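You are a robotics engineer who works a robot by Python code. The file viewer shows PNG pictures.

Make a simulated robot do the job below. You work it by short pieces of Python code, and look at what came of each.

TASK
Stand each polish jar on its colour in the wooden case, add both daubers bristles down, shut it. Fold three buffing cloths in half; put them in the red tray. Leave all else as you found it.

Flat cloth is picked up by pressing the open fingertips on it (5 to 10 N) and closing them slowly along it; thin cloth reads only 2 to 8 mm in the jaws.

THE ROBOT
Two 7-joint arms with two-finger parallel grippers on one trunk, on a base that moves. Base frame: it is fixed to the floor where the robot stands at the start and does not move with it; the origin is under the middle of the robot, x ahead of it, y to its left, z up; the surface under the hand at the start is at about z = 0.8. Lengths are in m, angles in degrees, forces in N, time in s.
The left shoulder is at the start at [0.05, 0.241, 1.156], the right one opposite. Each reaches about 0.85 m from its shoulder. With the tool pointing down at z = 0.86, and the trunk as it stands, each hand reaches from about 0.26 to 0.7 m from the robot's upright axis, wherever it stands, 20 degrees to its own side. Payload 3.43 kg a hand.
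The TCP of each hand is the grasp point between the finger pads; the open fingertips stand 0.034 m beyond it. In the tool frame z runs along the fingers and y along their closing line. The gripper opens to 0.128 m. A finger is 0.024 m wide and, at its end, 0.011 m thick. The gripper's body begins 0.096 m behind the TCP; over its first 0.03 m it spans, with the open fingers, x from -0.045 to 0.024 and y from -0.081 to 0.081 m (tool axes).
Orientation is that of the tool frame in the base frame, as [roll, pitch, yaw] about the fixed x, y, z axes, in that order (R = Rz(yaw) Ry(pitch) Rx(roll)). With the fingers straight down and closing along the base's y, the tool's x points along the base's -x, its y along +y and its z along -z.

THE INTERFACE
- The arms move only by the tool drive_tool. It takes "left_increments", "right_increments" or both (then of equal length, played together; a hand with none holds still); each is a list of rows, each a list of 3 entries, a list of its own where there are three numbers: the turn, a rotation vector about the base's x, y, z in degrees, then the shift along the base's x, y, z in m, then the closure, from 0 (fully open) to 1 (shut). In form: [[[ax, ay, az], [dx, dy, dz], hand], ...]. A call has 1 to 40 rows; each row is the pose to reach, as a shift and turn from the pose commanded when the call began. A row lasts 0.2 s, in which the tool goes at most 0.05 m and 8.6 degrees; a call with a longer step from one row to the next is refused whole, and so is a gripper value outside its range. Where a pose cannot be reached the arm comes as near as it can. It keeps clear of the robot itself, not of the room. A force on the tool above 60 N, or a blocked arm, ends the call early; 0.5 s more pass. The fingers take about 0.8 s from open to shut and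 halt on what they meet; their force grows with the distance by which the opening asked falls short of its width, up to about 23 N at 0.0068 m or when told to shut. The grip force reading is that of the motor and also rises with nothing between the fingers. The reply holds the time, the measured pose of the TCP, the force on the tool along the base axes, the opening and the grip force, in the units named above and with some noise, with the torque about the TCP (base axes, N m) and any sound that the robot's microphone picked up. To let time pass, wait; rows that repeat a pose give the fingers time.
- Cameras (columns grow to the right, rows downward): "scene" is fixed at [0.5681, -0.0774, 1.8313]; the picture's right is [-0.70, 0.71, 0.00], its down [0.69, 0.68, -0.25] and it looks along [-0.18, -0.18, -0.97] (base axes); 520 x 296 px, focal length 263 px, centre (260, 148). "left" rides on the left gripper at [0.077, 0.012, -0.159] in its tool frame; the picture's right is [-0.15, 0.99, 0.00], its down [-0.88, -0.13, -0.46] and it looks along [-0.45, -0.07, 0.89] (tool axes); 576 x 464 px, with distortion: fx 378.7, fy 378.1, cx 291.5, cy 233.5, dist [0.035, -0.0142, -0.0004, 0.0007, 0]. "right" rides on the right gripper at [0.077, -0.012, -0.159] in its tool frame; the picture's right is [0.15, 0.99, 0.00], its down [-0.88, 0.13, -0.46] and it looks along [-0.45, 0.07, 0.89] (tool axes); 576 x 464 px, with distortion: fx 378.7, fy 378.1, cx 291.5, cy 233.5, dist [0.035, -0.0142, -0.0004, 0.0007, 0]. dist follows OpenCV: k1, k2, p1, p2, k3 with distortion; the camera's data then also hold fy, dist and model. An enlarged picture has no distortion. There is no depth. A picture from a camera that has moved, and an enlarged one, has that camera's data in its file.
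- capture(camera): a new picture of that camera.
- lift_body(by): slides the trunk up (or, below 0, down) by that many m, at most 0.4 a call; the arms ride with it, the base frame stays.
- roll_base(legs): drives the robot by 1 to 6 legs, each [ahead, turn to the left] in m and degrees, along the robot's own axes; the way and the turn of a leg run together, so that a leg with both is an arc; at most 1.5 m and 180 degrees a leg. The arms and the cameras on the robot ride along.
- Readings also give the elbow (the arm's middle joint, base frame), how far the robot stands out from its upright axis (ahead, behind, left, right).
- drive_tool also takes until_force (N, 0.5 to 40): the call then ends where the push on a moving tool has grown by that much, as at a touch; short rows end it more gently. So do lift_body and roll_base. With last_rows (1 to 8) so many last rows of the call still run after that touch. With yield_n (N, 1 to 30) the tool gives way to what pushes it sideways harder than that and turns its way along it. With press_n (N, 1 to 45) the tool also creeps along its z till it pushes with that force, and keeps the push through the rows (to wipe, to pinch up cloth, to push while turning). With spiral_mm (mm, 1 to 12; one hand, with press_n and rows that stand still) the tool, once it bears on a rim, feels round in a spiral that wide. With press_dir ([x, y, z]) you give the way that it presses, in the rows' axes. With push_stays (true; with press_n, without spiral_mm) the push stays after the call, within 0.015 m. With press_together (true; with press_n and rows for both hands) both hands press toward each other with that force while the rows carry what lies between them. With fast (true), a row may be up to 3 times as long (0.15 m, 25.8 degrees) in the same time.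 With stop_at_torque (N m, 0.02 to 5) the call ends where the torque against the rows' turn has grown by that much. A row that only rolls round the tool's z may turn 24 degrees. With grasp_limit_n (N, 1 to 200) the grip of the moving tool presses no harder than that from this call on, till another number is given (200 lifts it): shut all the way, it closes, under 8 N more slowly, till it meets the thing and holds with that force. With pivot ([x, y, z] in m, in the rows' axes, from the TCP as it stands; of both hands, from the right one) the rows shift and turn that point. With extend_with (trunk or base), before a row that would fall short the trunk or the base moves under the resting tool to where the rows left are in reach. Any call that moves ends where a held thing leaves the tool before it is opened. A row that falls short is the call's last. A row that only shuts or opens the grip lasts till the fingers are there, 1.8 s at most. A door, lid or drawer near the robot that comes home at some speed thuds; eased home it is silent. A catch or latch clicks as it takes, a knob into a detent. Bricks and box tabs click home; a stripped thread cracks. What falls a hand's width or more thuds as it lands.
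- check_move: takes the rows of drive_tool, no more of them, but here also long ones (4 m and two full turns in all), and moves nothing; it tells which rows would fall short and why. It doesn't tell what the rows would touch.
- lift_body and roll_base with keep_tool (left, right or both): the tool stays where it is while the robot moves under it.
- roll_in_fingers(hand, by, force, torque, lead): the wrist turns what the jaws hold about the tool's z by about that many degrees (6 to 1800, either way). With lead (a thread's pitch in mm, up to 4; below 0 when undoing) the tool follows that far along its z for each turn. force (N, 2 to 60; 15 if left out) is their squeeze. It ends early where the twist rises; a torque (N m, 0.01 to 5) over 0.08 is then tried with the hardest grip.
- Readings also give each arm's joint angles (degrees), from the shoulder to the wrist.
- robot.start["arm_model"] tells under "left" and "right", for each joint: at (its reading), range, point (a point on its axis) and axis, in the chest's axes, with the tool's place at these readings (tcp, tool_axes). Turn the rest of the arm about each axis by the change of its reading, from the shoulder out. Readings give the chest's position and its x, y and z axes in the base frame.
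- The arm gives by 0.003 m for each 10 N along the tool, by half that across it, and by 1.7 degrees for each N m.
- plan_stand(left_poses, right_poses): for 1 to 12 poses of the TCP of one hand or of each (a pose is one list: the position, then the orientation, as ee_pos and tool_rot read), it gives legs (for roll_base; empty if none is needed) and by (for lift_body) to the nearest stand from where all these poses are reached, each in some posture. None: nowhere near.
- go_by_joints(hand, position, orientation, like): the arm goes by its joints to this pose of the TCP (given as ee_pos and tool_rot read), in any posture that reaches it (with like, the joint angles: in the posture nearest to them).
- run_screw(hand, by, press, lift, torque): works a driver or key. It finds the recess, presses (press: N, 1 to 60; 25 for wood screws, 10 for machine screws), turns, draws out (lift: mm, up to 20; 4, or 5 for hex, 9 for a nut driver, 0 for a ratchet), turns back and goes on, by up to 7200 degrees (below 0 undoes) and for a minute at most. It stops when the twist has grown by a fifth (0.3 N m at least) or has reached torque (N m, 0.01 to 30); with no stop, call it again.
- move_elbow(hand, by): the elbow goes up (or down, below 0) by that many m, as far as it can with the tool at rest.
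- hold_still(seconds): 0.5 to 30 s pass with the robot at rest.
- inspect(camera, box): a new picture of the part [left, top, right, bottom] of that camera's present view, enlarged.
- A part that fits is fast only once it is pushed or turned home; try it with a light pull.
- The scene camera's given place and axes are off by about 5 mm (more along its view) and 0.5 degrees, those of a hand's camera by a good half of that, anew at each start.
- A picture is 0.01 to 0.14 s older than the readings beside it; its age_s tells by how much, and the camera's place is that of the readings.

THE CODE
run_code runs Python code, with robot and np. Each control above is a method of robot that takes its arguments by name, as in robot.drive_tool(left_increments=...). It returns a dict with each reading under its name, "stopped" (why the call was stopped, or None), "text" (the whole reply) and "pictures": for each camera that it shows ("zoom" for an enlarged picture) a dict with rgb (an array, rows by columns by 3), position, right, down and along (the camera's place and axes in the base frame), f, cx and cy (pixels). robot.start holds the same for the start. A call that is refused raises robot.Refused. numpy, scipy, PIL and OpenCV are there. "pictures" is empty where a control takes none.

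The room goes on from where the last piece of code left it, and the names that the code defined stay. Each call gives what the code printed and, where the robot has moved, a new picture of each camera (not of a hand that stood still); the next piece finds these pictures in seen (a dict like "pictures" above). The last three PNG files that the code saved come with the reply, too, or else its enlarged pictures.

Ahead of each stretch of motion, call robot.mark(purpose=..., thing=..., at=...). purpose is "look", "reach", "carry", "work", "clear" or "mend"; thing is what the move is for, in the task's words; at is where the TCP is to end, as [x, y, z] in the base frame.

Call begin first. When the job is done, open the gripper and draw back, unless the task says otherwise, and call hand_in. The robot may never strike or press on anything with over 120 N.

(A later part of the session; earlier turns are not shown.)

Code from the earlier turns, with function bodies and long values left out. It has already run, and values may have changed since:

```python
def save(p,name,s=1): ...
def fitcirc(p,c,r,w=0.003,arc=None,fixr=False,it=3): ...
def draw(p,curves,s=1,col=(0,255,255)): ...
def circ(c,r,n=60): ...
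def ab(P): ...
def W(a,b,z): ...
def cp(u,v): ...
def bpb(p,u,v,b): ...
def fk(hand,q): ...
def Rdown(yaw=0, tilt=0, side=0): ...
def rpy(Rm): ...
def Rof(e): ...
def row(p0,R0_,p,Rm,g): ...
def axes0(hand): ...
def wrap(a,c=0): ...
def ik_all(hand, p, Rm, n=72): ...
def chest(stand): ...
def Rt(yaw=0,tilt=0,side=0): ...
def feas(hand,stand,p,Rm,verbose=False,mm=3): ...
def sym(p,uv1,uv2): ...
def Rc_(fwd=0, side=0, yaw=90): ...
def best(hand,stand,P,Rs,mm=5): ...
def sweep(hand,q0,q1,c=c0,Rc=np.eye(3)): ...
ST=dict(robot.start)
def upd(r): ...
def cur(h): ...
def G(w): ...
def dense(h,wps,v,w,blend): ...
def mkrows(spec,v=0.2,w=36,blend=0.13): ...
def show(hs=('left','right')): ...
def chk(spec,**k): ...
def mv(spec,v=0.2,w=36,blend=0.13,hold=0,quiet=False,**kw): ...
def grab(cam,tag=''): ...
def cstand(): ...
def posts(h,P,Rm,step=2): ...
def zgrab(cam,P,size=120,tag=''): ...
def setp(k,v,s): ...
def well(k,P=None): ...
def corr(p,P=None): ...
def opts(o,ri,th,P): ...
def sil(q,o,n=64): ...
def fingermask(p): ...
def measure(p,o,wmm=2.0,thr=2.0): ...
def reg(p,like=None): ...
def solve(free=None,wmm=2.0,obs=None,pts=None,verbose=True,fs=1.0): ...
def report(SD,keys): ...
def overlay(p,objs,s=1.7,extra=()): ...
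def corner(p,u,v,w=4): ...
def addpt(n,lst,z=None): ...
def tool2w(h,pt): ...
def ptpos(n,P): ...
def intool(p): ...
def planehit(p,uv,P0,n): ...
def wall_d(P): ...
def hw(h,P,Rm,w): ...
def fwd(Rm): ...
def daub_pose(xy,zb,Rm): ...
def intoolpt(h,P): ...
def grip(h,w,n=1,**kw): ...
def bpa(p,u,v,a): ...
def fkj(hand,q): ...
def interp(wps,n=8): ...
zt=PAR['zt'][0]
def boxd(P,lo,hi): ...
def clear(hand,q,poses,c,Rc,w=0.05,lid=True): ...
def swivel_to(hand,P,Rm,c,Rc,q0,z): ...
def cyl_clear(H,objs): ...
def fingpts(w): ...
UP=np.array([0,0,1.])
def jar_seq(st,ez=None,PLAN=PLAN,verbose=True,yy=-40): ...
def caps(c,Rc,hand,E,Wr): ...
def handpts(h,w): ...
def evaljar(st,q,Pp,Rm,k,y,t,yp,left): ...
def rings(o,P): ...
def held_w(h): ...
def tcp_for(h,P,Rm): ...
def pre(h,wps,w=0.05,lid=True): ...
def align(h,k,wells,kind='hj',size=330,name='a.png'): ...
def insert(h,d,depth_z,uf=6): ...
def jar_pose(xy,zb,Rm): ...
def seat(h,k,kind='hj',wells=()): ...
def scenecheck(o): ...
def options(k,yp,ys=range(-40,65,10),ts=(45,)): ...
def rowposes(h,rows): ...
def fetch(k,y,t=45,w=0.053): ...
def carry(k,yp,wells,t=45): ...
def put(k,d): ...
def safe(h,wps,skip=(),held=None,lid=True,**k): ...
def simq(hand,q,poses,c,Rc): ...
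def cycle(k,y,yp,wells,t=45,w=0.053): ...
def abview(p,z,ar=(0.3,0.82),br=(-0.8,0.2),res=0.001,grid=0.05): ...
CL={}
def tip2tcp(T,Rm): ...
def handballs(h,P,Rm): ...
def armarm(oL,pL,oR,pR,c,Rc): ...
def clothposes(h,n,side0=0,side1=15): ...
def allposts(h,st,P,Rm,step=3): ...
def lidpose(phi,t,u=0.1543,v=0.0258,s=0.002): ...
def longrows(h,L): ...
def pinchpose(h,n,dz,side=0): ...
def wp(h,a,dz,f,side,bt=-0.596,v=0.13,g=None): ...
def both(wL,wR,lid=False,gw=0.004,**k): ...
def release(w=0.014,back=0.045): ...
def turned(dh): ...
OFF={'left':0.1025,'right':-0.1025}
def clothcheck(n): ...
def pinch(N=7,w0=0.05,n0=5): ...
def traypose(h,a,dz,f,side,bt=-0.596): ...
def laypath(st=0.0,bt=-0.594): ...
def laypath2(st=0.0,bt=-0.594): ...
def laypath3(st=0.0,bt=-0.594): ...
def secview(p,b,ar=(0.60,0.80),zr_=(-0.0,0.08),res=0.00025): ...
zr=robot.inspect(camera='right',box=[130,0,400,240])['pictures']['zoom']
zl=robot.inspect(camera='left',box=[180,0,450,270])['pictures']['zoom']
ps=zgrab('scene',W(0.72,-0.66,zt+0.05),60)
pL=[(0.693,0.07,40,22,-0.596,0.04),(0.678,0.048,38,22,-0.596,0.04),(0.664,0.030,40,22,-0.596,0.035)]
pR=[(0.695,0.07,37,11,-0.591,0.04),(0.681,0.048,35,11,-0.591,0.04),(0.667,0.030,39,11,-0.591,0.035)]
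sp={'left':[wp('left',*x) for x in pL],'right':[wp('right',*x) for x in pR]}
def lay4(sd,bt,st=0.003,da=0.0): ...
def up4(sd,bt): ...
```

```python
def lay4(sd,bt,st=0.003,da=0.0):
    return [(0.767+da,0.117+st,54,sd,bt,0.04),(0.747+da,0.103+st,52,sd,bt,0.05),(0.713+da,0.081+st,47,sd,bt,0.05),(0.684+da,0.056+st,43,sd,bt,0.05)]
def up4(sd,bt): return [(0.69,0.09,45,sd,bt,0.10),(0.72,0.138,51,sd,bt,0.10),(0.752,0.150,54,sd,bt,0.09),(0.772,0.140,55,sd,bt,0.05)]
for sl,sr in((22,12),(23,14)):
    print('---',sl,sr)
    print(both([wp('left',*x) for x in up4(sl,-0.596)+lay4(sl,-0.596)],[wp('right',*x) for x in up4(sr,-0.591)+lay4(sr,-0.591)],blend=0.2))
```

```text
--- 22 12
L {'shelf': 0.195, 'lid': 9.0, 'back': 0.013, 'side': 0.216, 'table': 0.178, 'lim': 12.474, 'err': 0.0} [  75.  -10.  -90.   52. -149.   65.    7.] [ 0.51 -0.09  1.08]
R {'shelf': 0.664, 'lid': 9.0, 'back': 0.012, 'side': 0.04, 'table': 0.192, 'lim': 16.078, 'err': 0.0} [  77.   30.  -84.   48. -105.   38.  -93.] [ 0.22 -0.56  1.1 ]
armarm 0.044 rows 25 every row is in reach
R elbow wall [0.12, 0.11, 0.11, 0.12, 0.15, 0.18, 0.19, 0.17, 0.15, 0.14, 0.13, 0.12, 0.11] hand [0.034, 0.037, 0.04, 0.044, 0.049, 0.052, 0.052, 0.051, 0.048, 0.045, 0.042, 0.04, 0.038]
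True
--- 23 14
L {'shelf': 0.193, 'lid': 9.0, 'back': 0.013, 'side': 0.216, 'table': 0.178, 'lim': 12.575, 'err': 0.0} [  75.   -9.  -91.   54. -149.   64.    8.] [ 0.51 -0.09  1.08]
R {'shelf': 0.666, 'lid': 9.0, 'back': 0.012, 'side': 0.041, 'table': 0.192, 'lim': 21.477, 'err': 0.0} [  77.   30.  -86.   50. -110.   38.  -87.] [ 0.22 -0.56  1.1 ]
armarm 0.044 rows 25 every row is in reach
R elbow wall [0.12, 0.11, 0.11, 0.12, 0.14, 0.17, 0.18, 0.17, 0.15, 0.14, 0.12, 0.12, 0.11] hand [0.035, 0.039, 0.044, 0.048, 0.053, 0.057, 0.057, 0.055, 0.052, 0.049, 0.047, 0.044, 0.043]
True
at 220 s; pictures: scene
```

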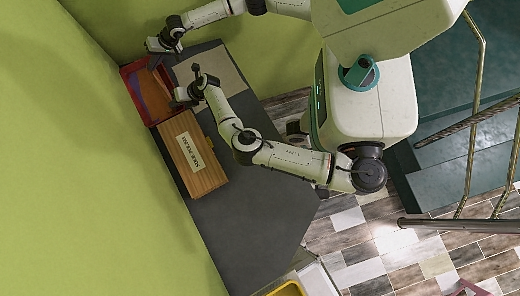

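```python
robot.mark(purpose='mend',thing='orange buffing cloth',at=[round(float(x),3) for x in wp('left',0.660,0.030,40,22,-0.596)[0]])
sp={'left':[wp('left',*x) for x in up4(22,-0.596)],'right':[wp('right',*x) for x in up4(12,-0.591)]}
r=mv(sp,blend=0.2)
zr=robot.inspect(camera='right',box=[100,0,400,250])['pictures']['zoom'];zr['cam']='right'
ps=zgrab('scene',W(0.74,-0.62,zt+0.07),110)
save(np.vstack([secview(corr(zr),-0.67,ar=(0.68,0.84),zr_=(0,0.15),res=0.0004),secview(corr(ps),-0.67,ar=(0.68,0.84),zr_=(0,0.15),res=0.0004)]),'a.png',1.3)
save(ps['rgb'],'b.png',2)
```

```text
t 223.3 stopped None base [0.1035, -0.1068, -45.4] chest z 1.1615
  left ab [ 0.7466 -0.4809  0.9597] rot [-123.2, -12.5, -123.7] F [-2.7, -3.3, -2.8] w 0.0023 22.4 q [90.6, -12.1, -112.8, 42.7, -132.8, 53.4, 9.6] elb [ 0.51 -0.11  1.16] wall 0.62
  right ab [ 0.7464 -0.6867  0.9607] rot [124.3, 7.4, 64.3] F [-1.1, 0.7, 1.7] w 0.0025 22.9 q [80.7, 12.3, -72.8, 19.0, -93.3, 31.3, -115.8] elb [ 0.29 -0.5   1.12] wall 0.19
  >> ["left joints allow a turn about the tool's z of: [180.0, -170.0]", "right joints allow a turn about the tool's z of: [290.0, -50.0]"]
at 223 s; pictures: scene, right, left, a.png, b.png
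```

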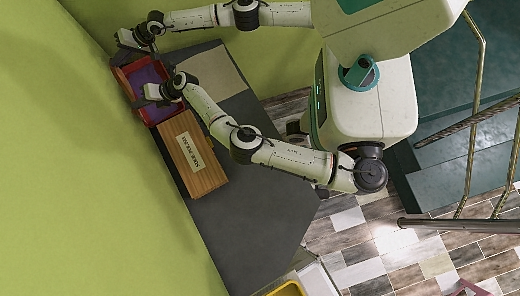

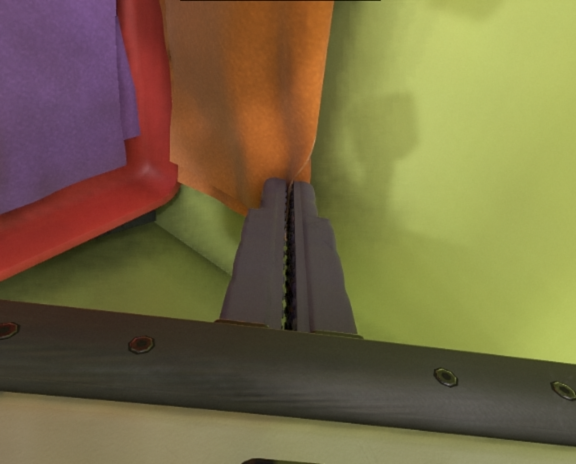

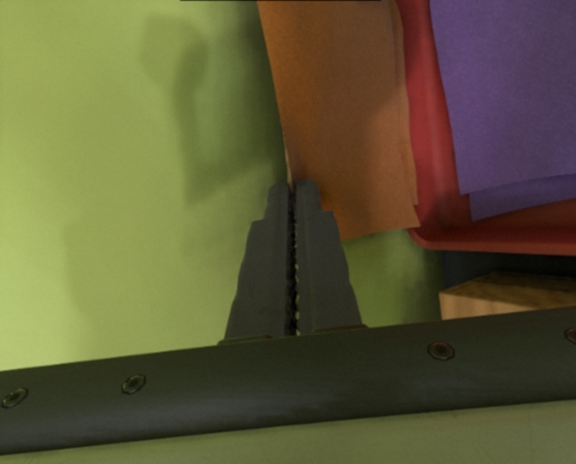

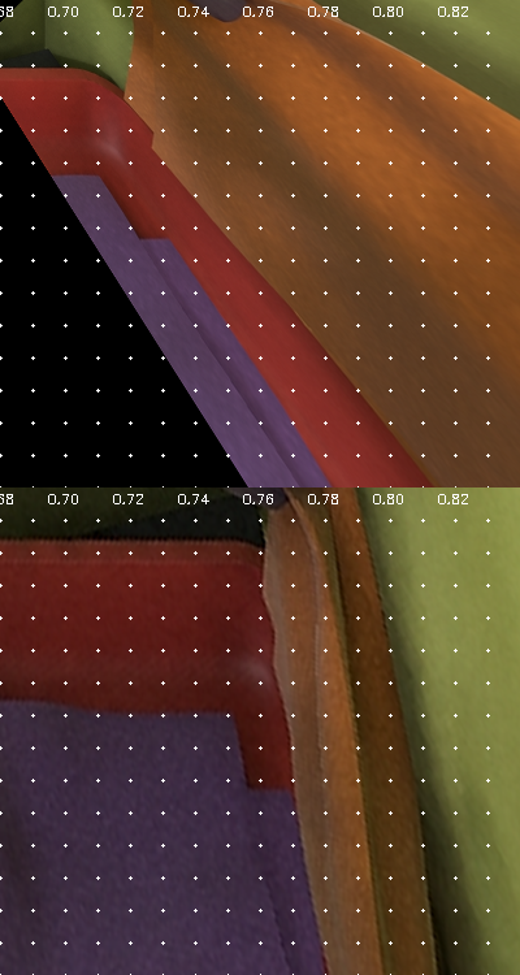

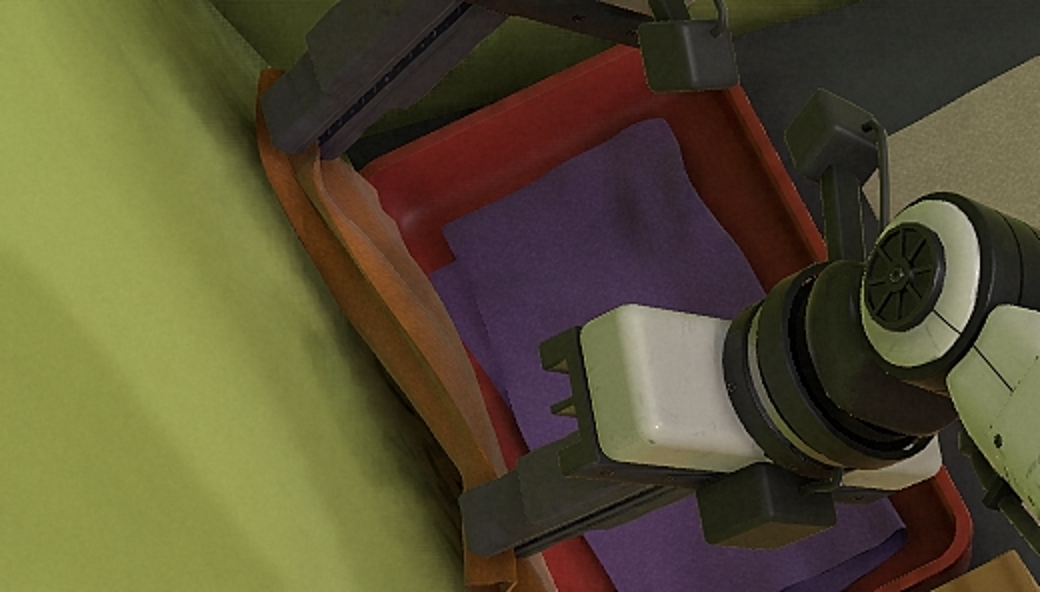

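```python
pl=grab('left');pr=grab('right')
ps=zgrab('scene',W(0.76,-0.56,zt+0.06),120)
rowsI=[]
for b,pc in((-0.48,pl),(-0.54,pl),(-0.62,pr),(-0.70,pr)):
    rowsI.append(np.vstack([secview(corr(pc),b,ar=(0.73,0.82),zr_=(0,0.08),res=0.0003),secview(corr(ps),b,ar=(0.73,0.82),zr_=(0,0.08),res=0.0003)]))
save(np.hstack(rowsI),'a.png',1.1)
save(ps['rgb'],'b.png',2)
```

```text
at 224 s; pictures: a.png, b.png
```

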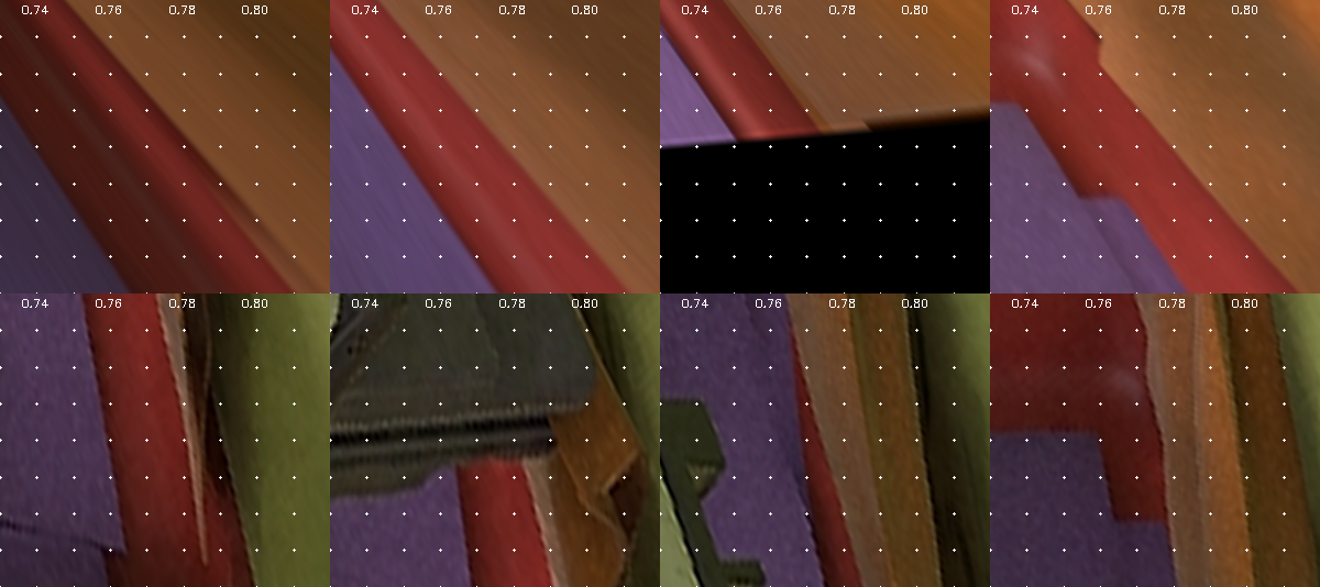

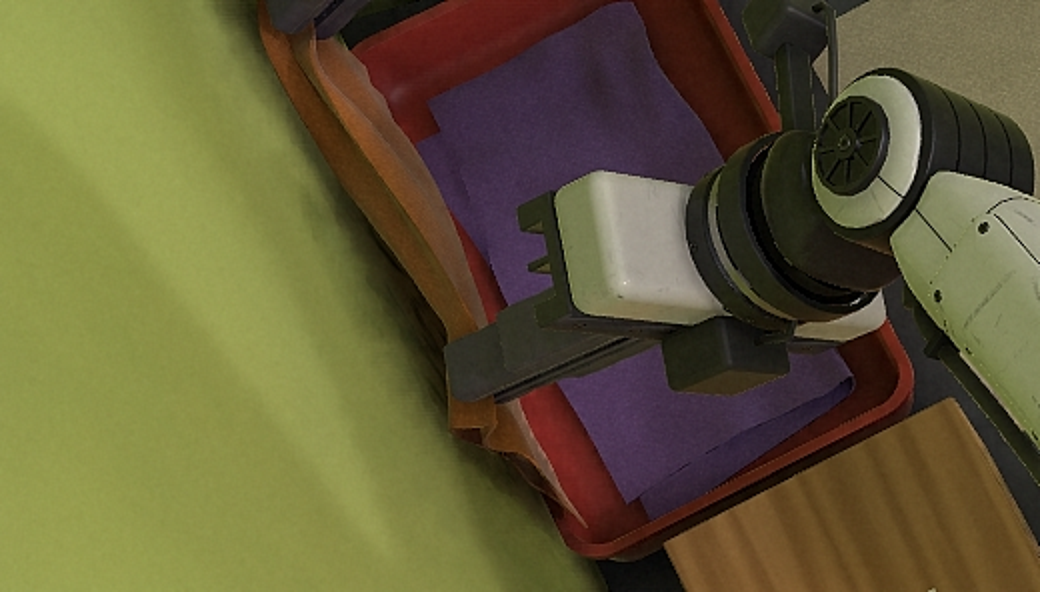

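```python
pL=[(0.770,0.112,54,22,-0.596,0.04),(0.751,0.099,52,22,-0.596,0.05),(0.722,0.082,48,22,-0.596,0.05),(0.692,0.061,44,22,-0.596,0.05)]
pR=[(0.770,0.101,55,12,-0.591,0.056),(0.751,0.090,52,12,-0.591,0.048),(0.722,0.075,48,12,-0.591,0.048),(0.692,0.056,43,12,-0.591,0.049)]
sp={'left':[wp('left',*x) for x in pL],'right':[wp('right',*x) for x in pR]}
if both(sp['left'],sp['right'],blend=0.15):
    r=mv(sp,blend=0.15)
    p=zgrab('scene',W(0.70,-0.6,zt+0.02),130)
    save(abview(corr(p),zt+0.018,(0.58,0.82),(-0.80,-0.42),0.0005,0.02),'a.png',1.3)
    save(p['rgb'],'b.png',2)
```

```text
L {'shelf': 0.198, 'lid': 9.0, 'back': 0.01, 'side': 0.219, 'table': 0.193, 'lim': 12.034, 'err': 0.0} [  76.  -10.  -91.   51. -149.   64.    7.] [ 0.51 -0.1   1.09]
R {'shelf': 0.652, 'lid': 9.0, 'back': 0.01, 'side': 0.044, 'table': 0.195, 'lim': 0.0, 'err': 0.03} [  80.    7. -127.    2.  -31.   38. -132.] [ 0.3  -0.47  1.09]
armarm 0.043 rows 15 every row is in reach
R elbow wall [0.19, 0.2, 0.22, 0.22, 0.22, 0.22, 0.22, 0.22] hand [0.053, 0.053, 0.052, 0.049, 0.047, 0.044, 0.041, 0.04]
t 227.0 stopped None base [0.1035, -0.1068, -45.4] chest z 1.1588
  left ab [ 0.6701 -0.4813  0.8854] rot [-133.8, -15.8, -121.4] F [-2.5, -2.3, 0.2] w 0.0023 22.9 q [86.4, -11.9, -111.2, 51.4, -131.3, 56.9, 16.7] elb [ 0.51 -0.11  1.13] wall 0.62
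  right ab [ 0.6717 -0.6863  0.8821] rot [136.1, 8.4, 66.0] F [0.1, 0.1, 0.0] w 0.0025 23.4 q [75.8, 27.6, -81.1, 44.5, -104.8, 38.2, -95.7] elb [ 0.23 -0.55  1.09] wall 0.12
  >> ["left joints allow a turn about the tool's z of: [140.0, -170.0]", "right joints allow a turn about the tool's z of: [280.0, -70.0]"]
at 227 s; pictures: scene, right, left, a.png, b.png
```

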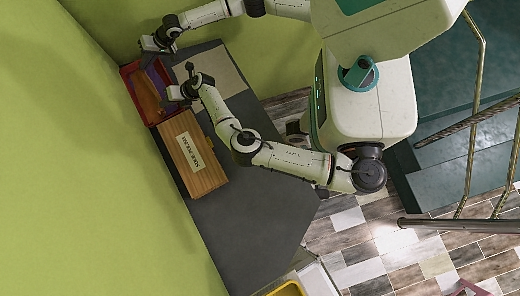

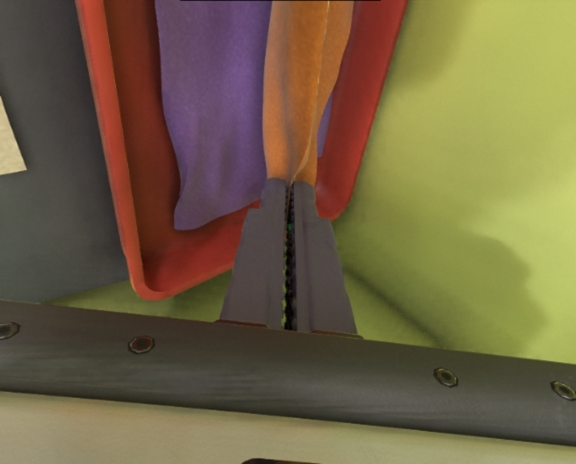

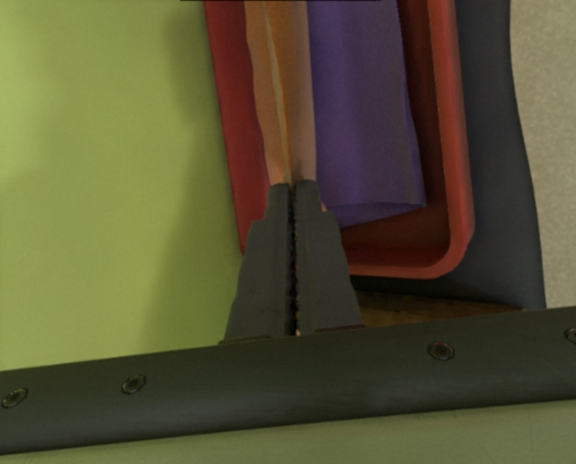

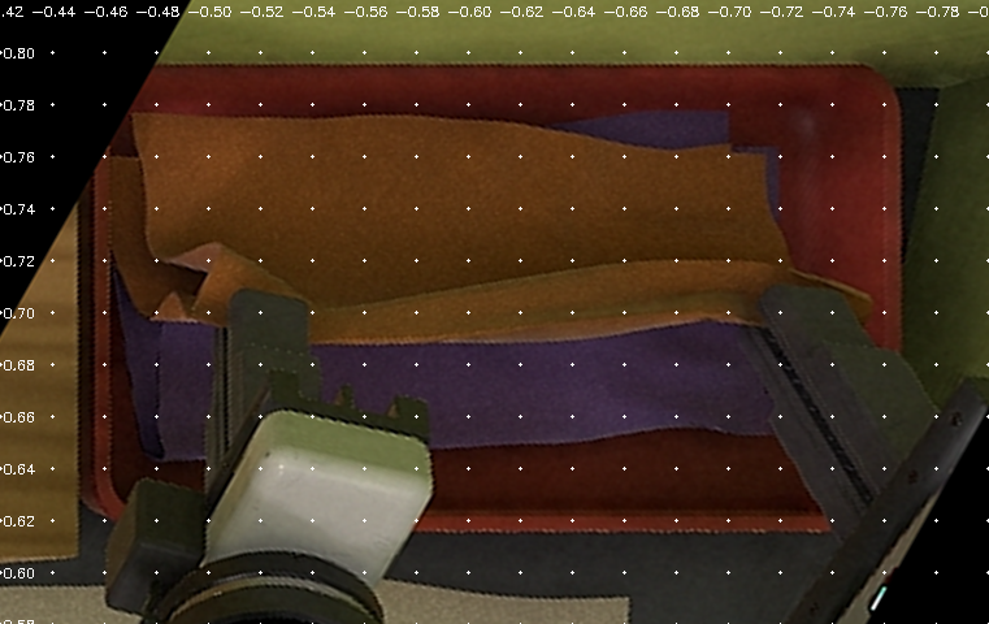

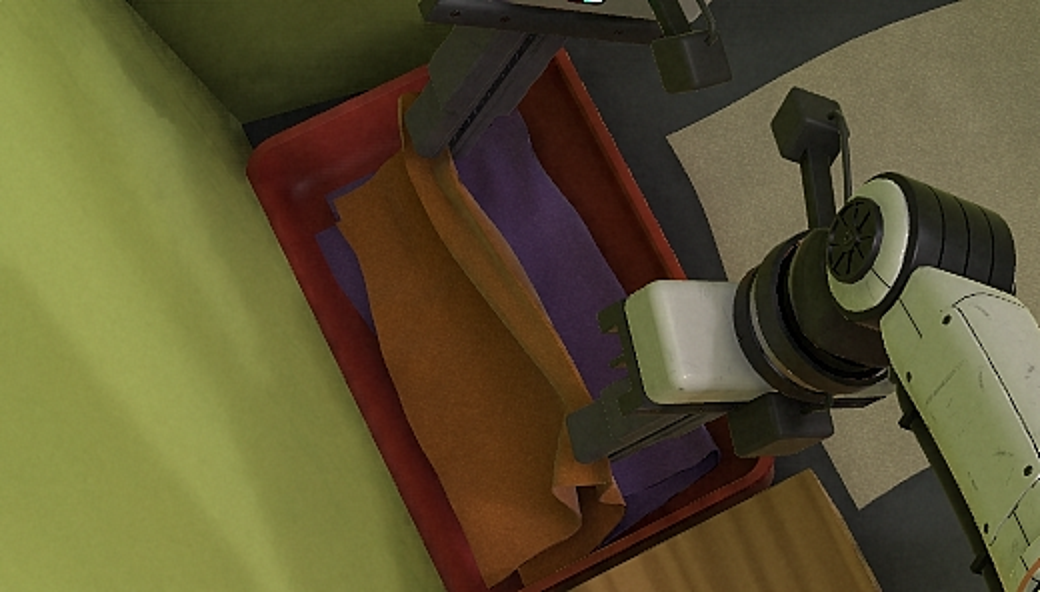

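```python
pL=[(0.674,0.052,42,22,-0.596,0.04),(0.662,0.040,41,22,-0.596,0.035),(0.657,0.029,40,22,-0.596,0.03)]
pR=[(0.671,0.051,41,12,-0.591,0.043),(0.657,0.042,39,12,-0.591,0.035),(0.651,0.032,38,12,-0.591,0.03)]
sp={'left':[wp('left',*x) for x in pL],'right':[wp('right',*x) for x in pR]}
if both(sp['left'],sp['right'],blend=0.15):
    r=mv(sp,blend=0.15)
    p=zgrab('scene',W(0.70,-0.6,zt+0.02),130)
    save(abview(corr(p),zt+0.018,(0.58,0.82),(-0.80,-0.42),0.0005,0.02),'a.png',1.3)
    save(p['rgb'],'b.png',2)
```

```text
L {'shelf': 0.198, 'lid': 9.0, 'back': 0.091, 'side': 0.214, 'table': 0.173, 'lim': 12.429, 'err': 0.0} [  73.  -11.  -90.   53. -149.   65.    9.] [ 0.5  -0.1   1.07]
R {'shelf': 0.666, 'lid': 9.0, 'back': 0.09, 'side': 0.039, 'table': 0.192, 'lim': 43.56, 'err': 0.0} [  75.   33.  -84.   54. -108.   42.  -91.] [ 0.2  -0.57  1.09]
armarm 0.042 rows 9 every row is in reach
R elbow wall [0.12, 0.11, 0.1, 0.1, 0.1] hand [0.039, 0.037, 0.035, 0.034, 0.033]
t 229.1 stopped None base [0.1035, -0.1068, -45.4] chest z 1.1588
  left ab [ 0.6364 -0.4807  0.8552] rot [-137.7, -16.8, -120.4] F [-0.2, -2.6, -0.1] w 0.0023 23.3 q [83.9, -12.5, -111.1, 53.7, -131.3, 57.7, 19.9] elb [ 0.5  -0.11  1.12] wall 0.61
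  right ab [ 0.6325 -0.6858  0.8598] rot [141.6, 9.3, 66.9] F [0.6, -1.7, 1.2] w 0.0025 23.2 q [75.2, 33.3, -83.7, 53.4, -107.7, 42.5, -90.8] elb [ 0.2  -0.57  1.09] wall 0.10
  >> ["left joints allow a turn about the tool's z of: [120.0, -170.0]", "right joints allow a turn about the tool's z of: [290.0, -80.0]"]
at 229 s; pictures: scene, right, left, a.png, b.png
```

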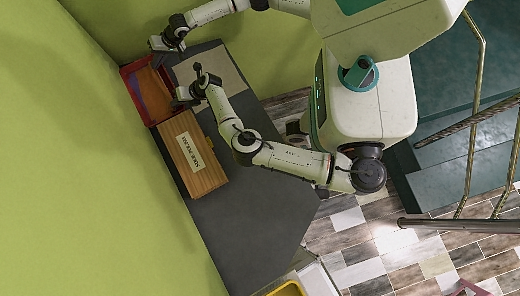

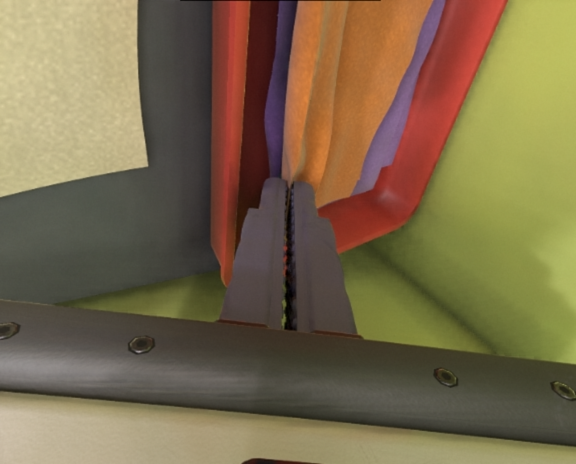

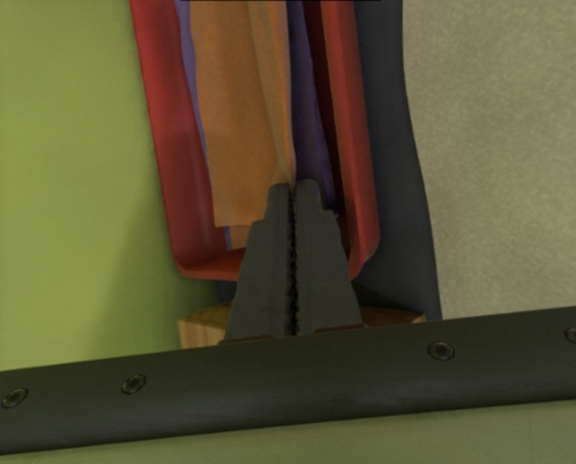

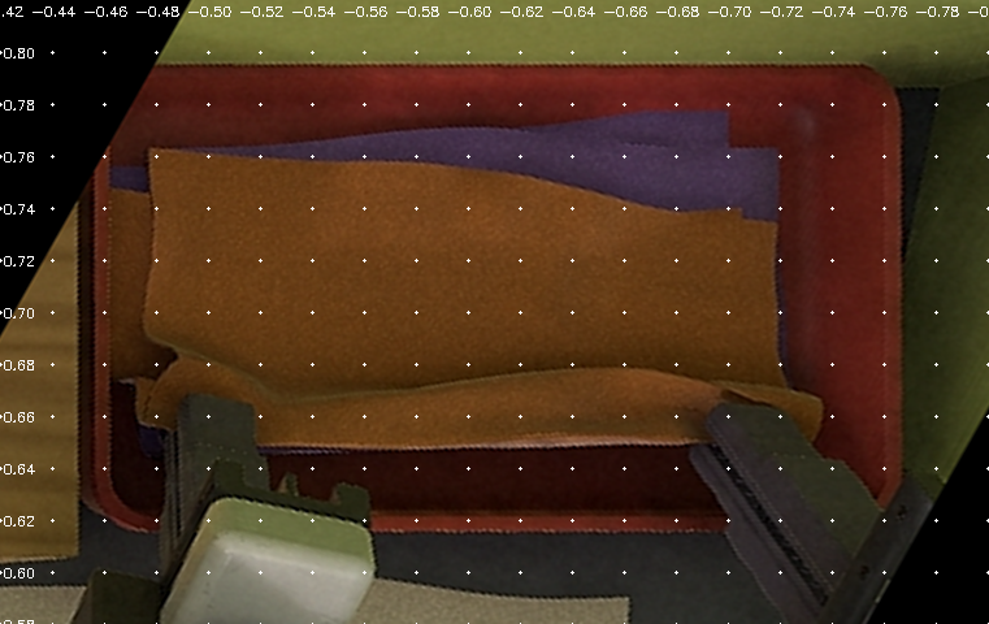

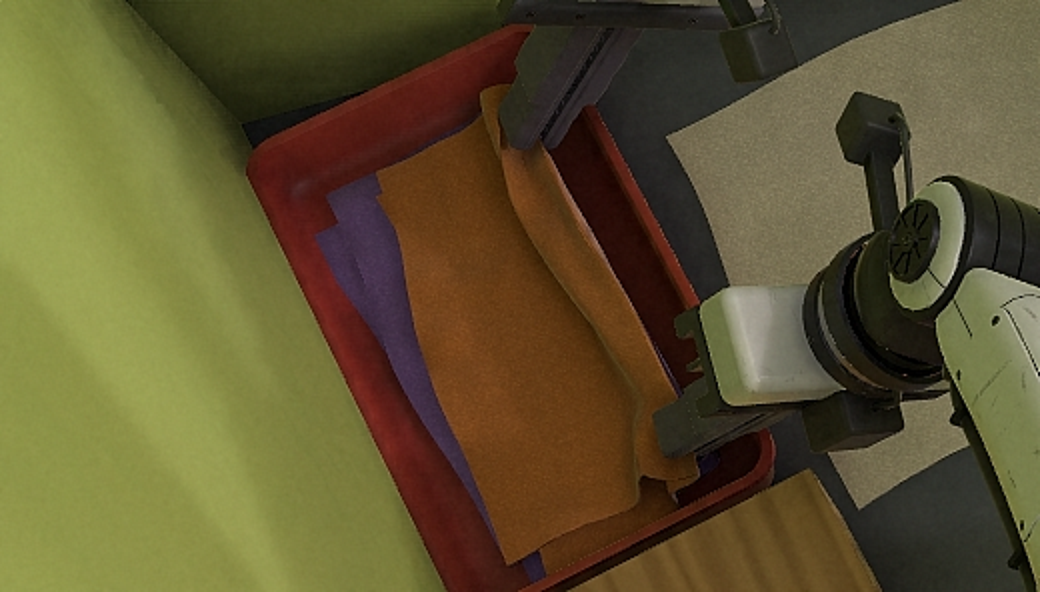

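```python
robot.mark(purpose='clear',thing='orange buffing cloth',at=[round(float(x),3) for x in cur('left')[0]-0.045*cur('left')[1][:,2]+0.02*UP])
sp=release()
if both(sp['left'],sp['right'],gw=0.014): r=mv(sp)
p=zgrab('scene',W(0.70,-0.6,zt+0.02),130)
save(abview(corr(p),zt+0.018,(0.58,0.82),(-0.80,-0.42),0.0005,0.02),'a.png',1.3)
save(p['rgb'],'b.png',2)
```

```text
L {'shelf': 0.178, 'lid': 9.0, 'back': 0.123, 'side': 0.214, 'table': 0.176, 'lim': 12.731, 'err': 0.0} [  77.   -1.  -89.   77. -147.   79.   15.] [ 0.54 -0.06  1.09]
R {'shelf': 0.666, 'lid': 9.0, 'back': 0.128, 'side': 0.015, 'table': 0.196, 'lim': 49.643, 'err': 0.0} [  80.   42.  -85.   75. -114.   51.  -76.] [ 0.16 -0.59  1.12]
armarm 0.043 rows 8 every row is in reach
R elbow wall [0.1, 0.08, 0.07, 0.07] hand [0.033, 0.032, 0.038, 0.06]
t 231.8 stopped None base [0.1035, -0.1068, -45.4] chest z 1.16
  left ab [ 0.6084 -0.4379  0.9096] rot [-137.7, -16.9, -120.4] F [-0.5, -2.5, -1.5] w 0.0144 0.1 q [93.3, -3.5, -110.0, 77.1, -130.1, 66.9, 28.3] elb [ 0.54 -0.07  1.17] wall 0.66
  right ab [ 0.6049 -0.6477  0.9161] rot [141.6, 9.3, 66.9] F [0.5, -1.0, 0.1] w 0.0137 0.0 q [79.7, 42.2, -84.4, 74.5, -114.6, 50.7, -76.5] elb [ 0.16 -0.59  1.12] wall 0.07
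  >> ["left joints allow a turn about the tool's z of: [180.0, -170.0]", "right joints allow a turn about the tool's z of: [280.0, -100.0]"]
at 232 s; pictures: scene, right, left, a.png, b.png
```

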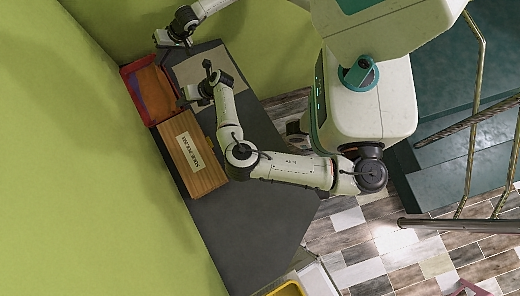

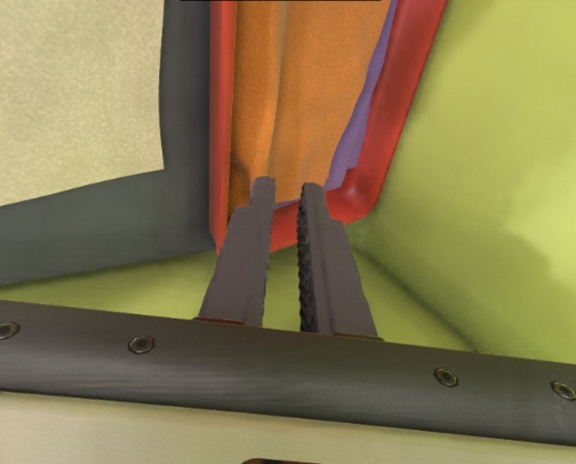

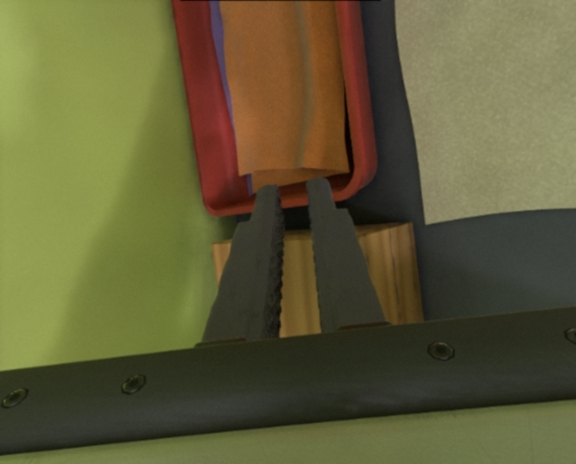

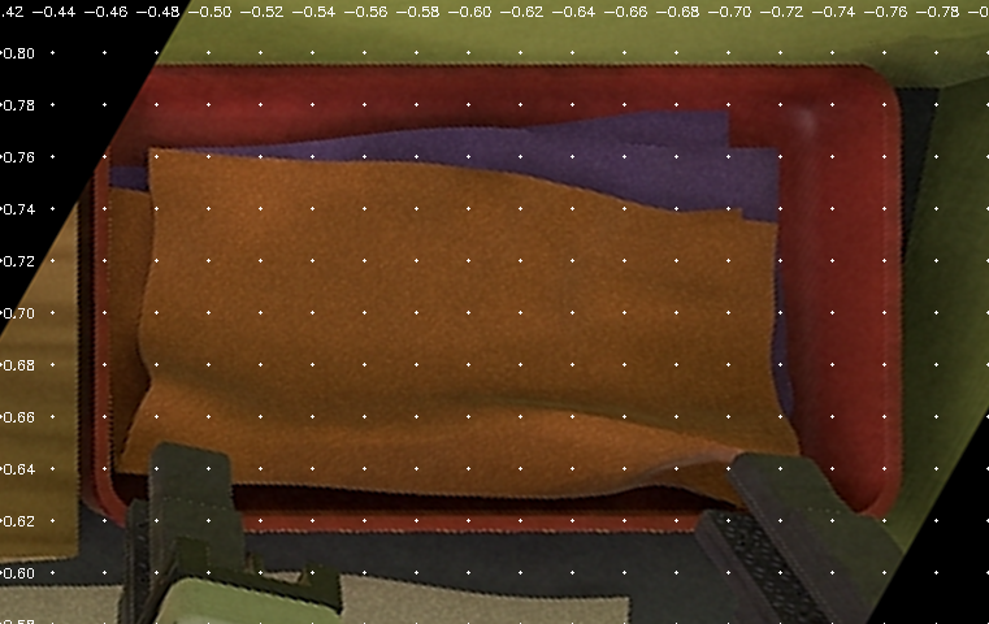

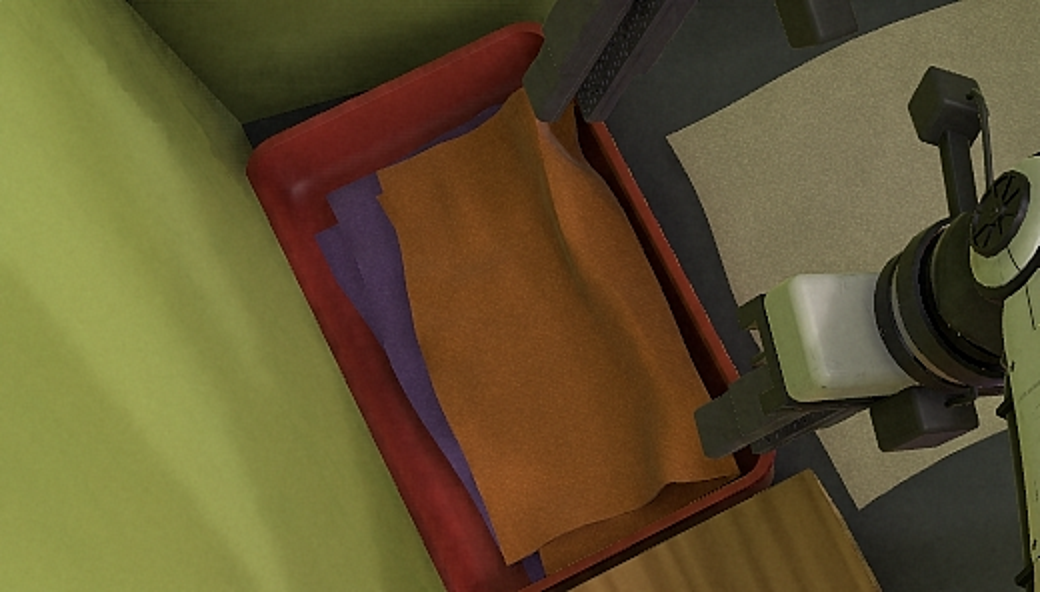

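```python
p=zgrab('scene',W(0.47,-0.55,zt),150)
save(abview(corr(p),zt+0.001,(0.30,0.64),(-0.76,-0.38),0.0005,0.02),'a.png',1.2)
```

```text
at 232 s; pictures: a.png
```

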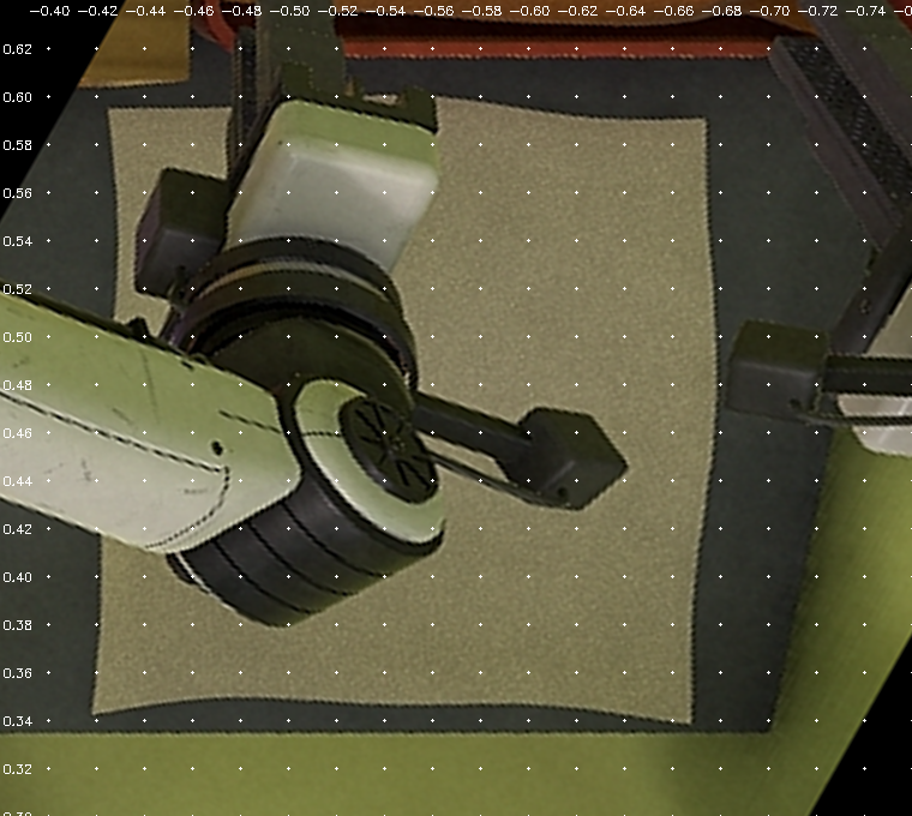

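```python
AM_={'left':0.474,'right':0.4595}
CL['beige']=(0.4707,-0.551)
c0,Rc0=cstand();hd=np.radians(-45.4);fw=np.array([np.cos(hd),np.sin(hd),0])
print(CL,OFF)
def simpinch(back,sl,sr,dzc=0.0,dh=0):
    c=c0-back*fw+dzc*UP;Rc=Rc0
    res={};P={}
    for h,sd in(('left',sl),('right',sr)):
        p0,R0=cur(h);p0=p0-back*fw+dzc*UP
        P[h]=interp([(p0,R0),pinchpose(h,'beige',0.06,sd),pinchpose(h,'beige',0.0,sd),pinchpose(h,'beige',0.16,sd)],6)
        res[h]=clear(h,ST[h+'_joint angles'],P[h],c,Rc,0.05,False)
    aa=armarm(res['left'][0],P['left'],res['right'][0],P['right'],c,Rc)
    ew=[round(float(wall_d(x[1])[0]),3) for x in res['right'][0][2::3]]
    hwv=round(float(min(wall_d(hw('right',*p,0.05)).min() for p in P['right'])),3)
    print('back',back,'side',sl,sr,'dz',dzc,'| L lim %.0f err %.3f'%(res['left'][1]['lim'],res['left'][1]['err']),res['left'][0][11][0].round(0),'| R side %.3f lim %.0f err %.3f'%(res['right'][1]['side'],res['right'][1]['lim'],res['right'][1]['err']),'elb',ew,'hand',hwv,'aa',aa)
for back in(0,0.03,0.05,0.07):
    for sl,sr in((10,8),(14,10),(18,12)):
        simpinch(back,sl,sr)
```

```text
{'orange': array([ 0.47287727, -0.00193463]), 'purple': array([ 0.47068105, -0.27380044]), 'beige': (0.4707, -0.551)} {'left': 0.1025, 'right': -0.1025}
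back 0 side 10 8 dz 0.0 | L lim 11 err 0.000 [  78.  -12.  -90.   57. -103.   76.    9.] | R side 0.009 lim 17 err 0.000 elb [0.065, 0.066, 0.068, 0.071, 0.066, 0.069] hand 0.04 aa 0.016
back 0 side 14 10 dz 0.0 | L lim 15 err 0.000 [ 81.  -8. -96.  64. -99.  68.  13.] | R side 0.009 lim 17 err 0.000 elb [0.065, 0.066, 0.068, 0.071, 0.066, 0.069] hand 0.045 aa 0.026
back 0 side 18 12 dz 0.0 | L lim 19 err 0.000 [  81.   -4.  -97.   70. -101.   64.   17.] | R side 0.009 lim 17 err 0.000 elb [0.065, 0.066, 0.068, 0.071, 0.066, 0.068] hand 0.049 aa 0.036
back 0.03 side 10 8 dz 0.0 | L lim 7 err 0.000 [  79.  -16.  -90.   46. -100.   75.    2.] | R side 0.024 lim 18 err 0.000 elb [0.083, 0.094, 0.096, 0.1, 0.093, 0.097] hand 0.04 aa 0.016
back 0.03 side 14 10 dz 0.0 | L lim 12 err 0.000 [  78.  -11.  -90.   54. -102.   71.    5.] | R side 0.024 lim 18 err 0.000 elb [0.082, 0.093, 0.095, 0.099, 0.092, 0.096] hand 0.045 aa 0.026
back 0.03 side 18 12 dz 0.0 | L lim 16 err 0.000 [ 81.  -7. -96.  61. -99.  64.   9.] | R side 0.024 lim 18 err 0.000 elb [0.082, 0.092, 0.094, 0.098, 0.092, 0.095] hand 0.049 aa 0.036
back 0.05 side 10 8 dz 0.0 | L lim 4 err 0.000 [ 79. -19. -90.  36. -98.  74.  -5.] | R side 0.032 lim 19 err 0.000 elb [0.095, 0.116, 0.119, 0.123, 0.115, 0.12] hand 0.04 aa 0.016
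back 0.05 side 14 10 dz 0.0 | L lim 10 err 0.000 [  78.  -13.  -90.   46. -100.   70.   -0.] | R side 0.032 lim 19 err 0.000 elb [0.095, 0.114, 0.117, 0.121, 0.114, 0.118] hand 0.045 aa 0.026
back 0.05 side 18 12 dz 0.0 | L lim 14 err 0.000 [  78.   -9.  -91.   54. -101.   66.    3.] | R side 0.032 lim 20 err 0.000 elb [0.094, 0.113, 0.115, 0.119, 0.112, 0.116] hand 0.049 aa 0.036
back 0.07 side 10 8 dz 0.0 | L lim 0 err 0.022 [  74.  -23.  -71.   24. -117.   78.  -12.] | R side 0.040 lim 20 err 0.000 elb [0.108, 0.144, 0.147, 0.153, 0.143, 0.149] hand 0.04 aa 0.016
back 0.07 side 14 10 dz 0.0 | L lim 6 err 0.000 [ 79. -17. -90.  36. -97.  69.  -7.] | R side 0.040 lim 20 err 0.000 elb [0.107, 0.14, 0.143, 0.149, 0.139, 0.145] hand 0.045 aa 0.026
back 0.07 side 18 12 dz 0.0 | L lim 11 err 0.000 [ 78. -12. -90.  46. -99.  66.  -3.] | R side 0.040 lim 21 err 0.000 elb [0.107, 0.138, 0.141, 0.146, 0.137, 0.142] hand 0.049 aa 0.036
at 232 s; pictures: none, as the robot has not moved
```

```python
SD={'left':13,'right':9}
robot.mark(purpose='reach',thing='beige buffing cloth',at=[round(float(x),3) for x in pinchpose('left','beige',0.0,SD['left'])[0]])
r=upd(robot.roll_base(legs=[[-0.04,0]]));show()
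def sp_hover():
    sp={}
    for h in('left','right'):
        P1,R1=pinchpose(h,'beige',0.055,SD[h]);P2,R2=pinchpose(h,'beige',0.006,SD[h])
        sp[h]=[(P1,R1,G(0.05),0.13),(P2,R2,G(0.05),0.06)]
    return sp
sp=sp_hover()
print(both(sp['left'],sp['right'],gw=0.05))
```

```text
t 232.9 stopped None base [0.0751, -0.0737, -45.7] chest z 1.16
  left ab [ 0.5717 -0.4173  0.9095] rot [-137.7, -16.8, -120.4] F [-3.2, -1.1, -1.5] w 0.0144 0.0 q [93.3, -3.6, -110.0, 77.1, -130.1, 67.0, 28.4] elb [ 0.5  -0.05  1.17] wall 0.67
  right ab [ 0.5684 -0.6272  0.9159] rot [141.6, 9.3, 66.9] F [-0.8, 1.2, 0.3] w 0.0137 0.1 q [79.6, 42.3, -84.3, 74.6, -114.5, 50.6, -76.5] elb [ 0.13 -0.57  1.12] wall 0.08
L {'shelf': 0.191, 'lid': 9.0, 'back': 0.177, 'side': 0.214, 'table': 0.224, 'lim': 9.767, 'err': 0.0} [  79.  -13.  -90.   48. -100.   72.    1.] [ 0.46 -0.09  1.1 ]
R {'shelf': 0.677, 'lid': 9.0, 'back': 0.181, 'side': 0.028, 'table': 0.227, 'lim': 30.848, 'err': 0.0} [  82.   34.  -91.   56. -101.   80.  -96.] [ 0.17 -0.55  1.12]
armarm 0.025 rows 12 every row is in reach
R elbow wall [0.08, 0.09, 0.09, 0.1, 0.11, 0.11] hand [0.076, 0.065, 0.053, 0.044, 0.042, 0.042]
True
at 233 s; pictures: scene, right, left
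```

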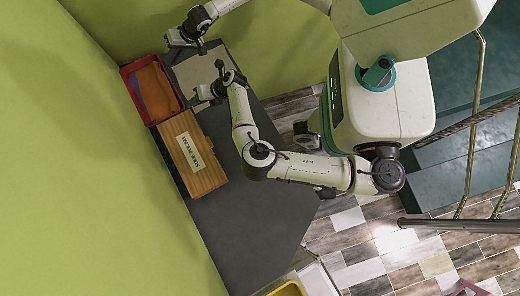

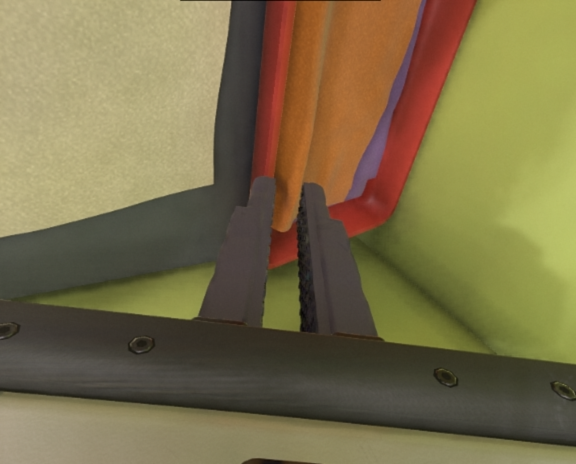

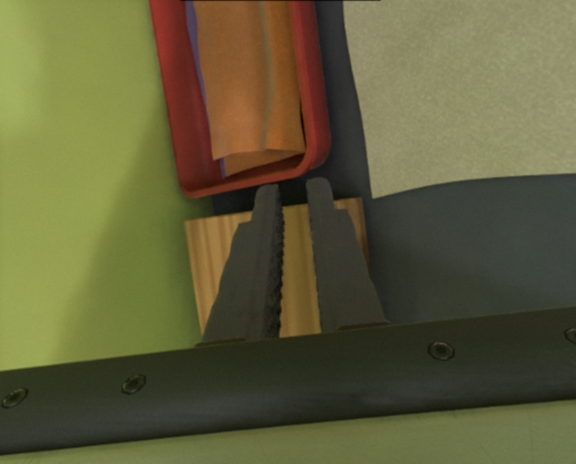

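```python
r=mv(sp)
p=zgrab('scene',W(0.47,-0.55,zt),150)
save(abview(corr(p),zt+0.001,(0.30,0.64),(-0.76,-0.38),0.0005,0.02),'a.png',1.2)
```

```text
t 235.8 stopped None base [0.0749, -0.0735, -45.7] chest z 1.16
  left ab [ 0.4738 -0.4409  0.8427] rot [-179.8, -12.9, -105.9] F [-1.2, -2.1, 0.0] w 0.0504 0.0 q [81.1, -13.4, -94.2, 48.1, -95.6, 69.8, 1.7] elb [ 0.46 -0.09  1.11] wall 0.62
  right ab [ 0.4601 -0.6478  0.8428] rot [-180.0, 9.0, 74.2] F [0.4, -0.8, -0.3] w 0.05 0.1 q [81.7, 33.9, -90.9, 55.8, -101.7, 80.5, -95.9] elb [ 0.17 -0.55  1.12] wall 0.11
  >> ["left joints allow a turn about the tool's z of: [170.0, -170.0]", "right joints allow a turn about the tool's z of: [270.0, -70.0]"]
at 236 s; pictures: scene, right, left, a.png
```

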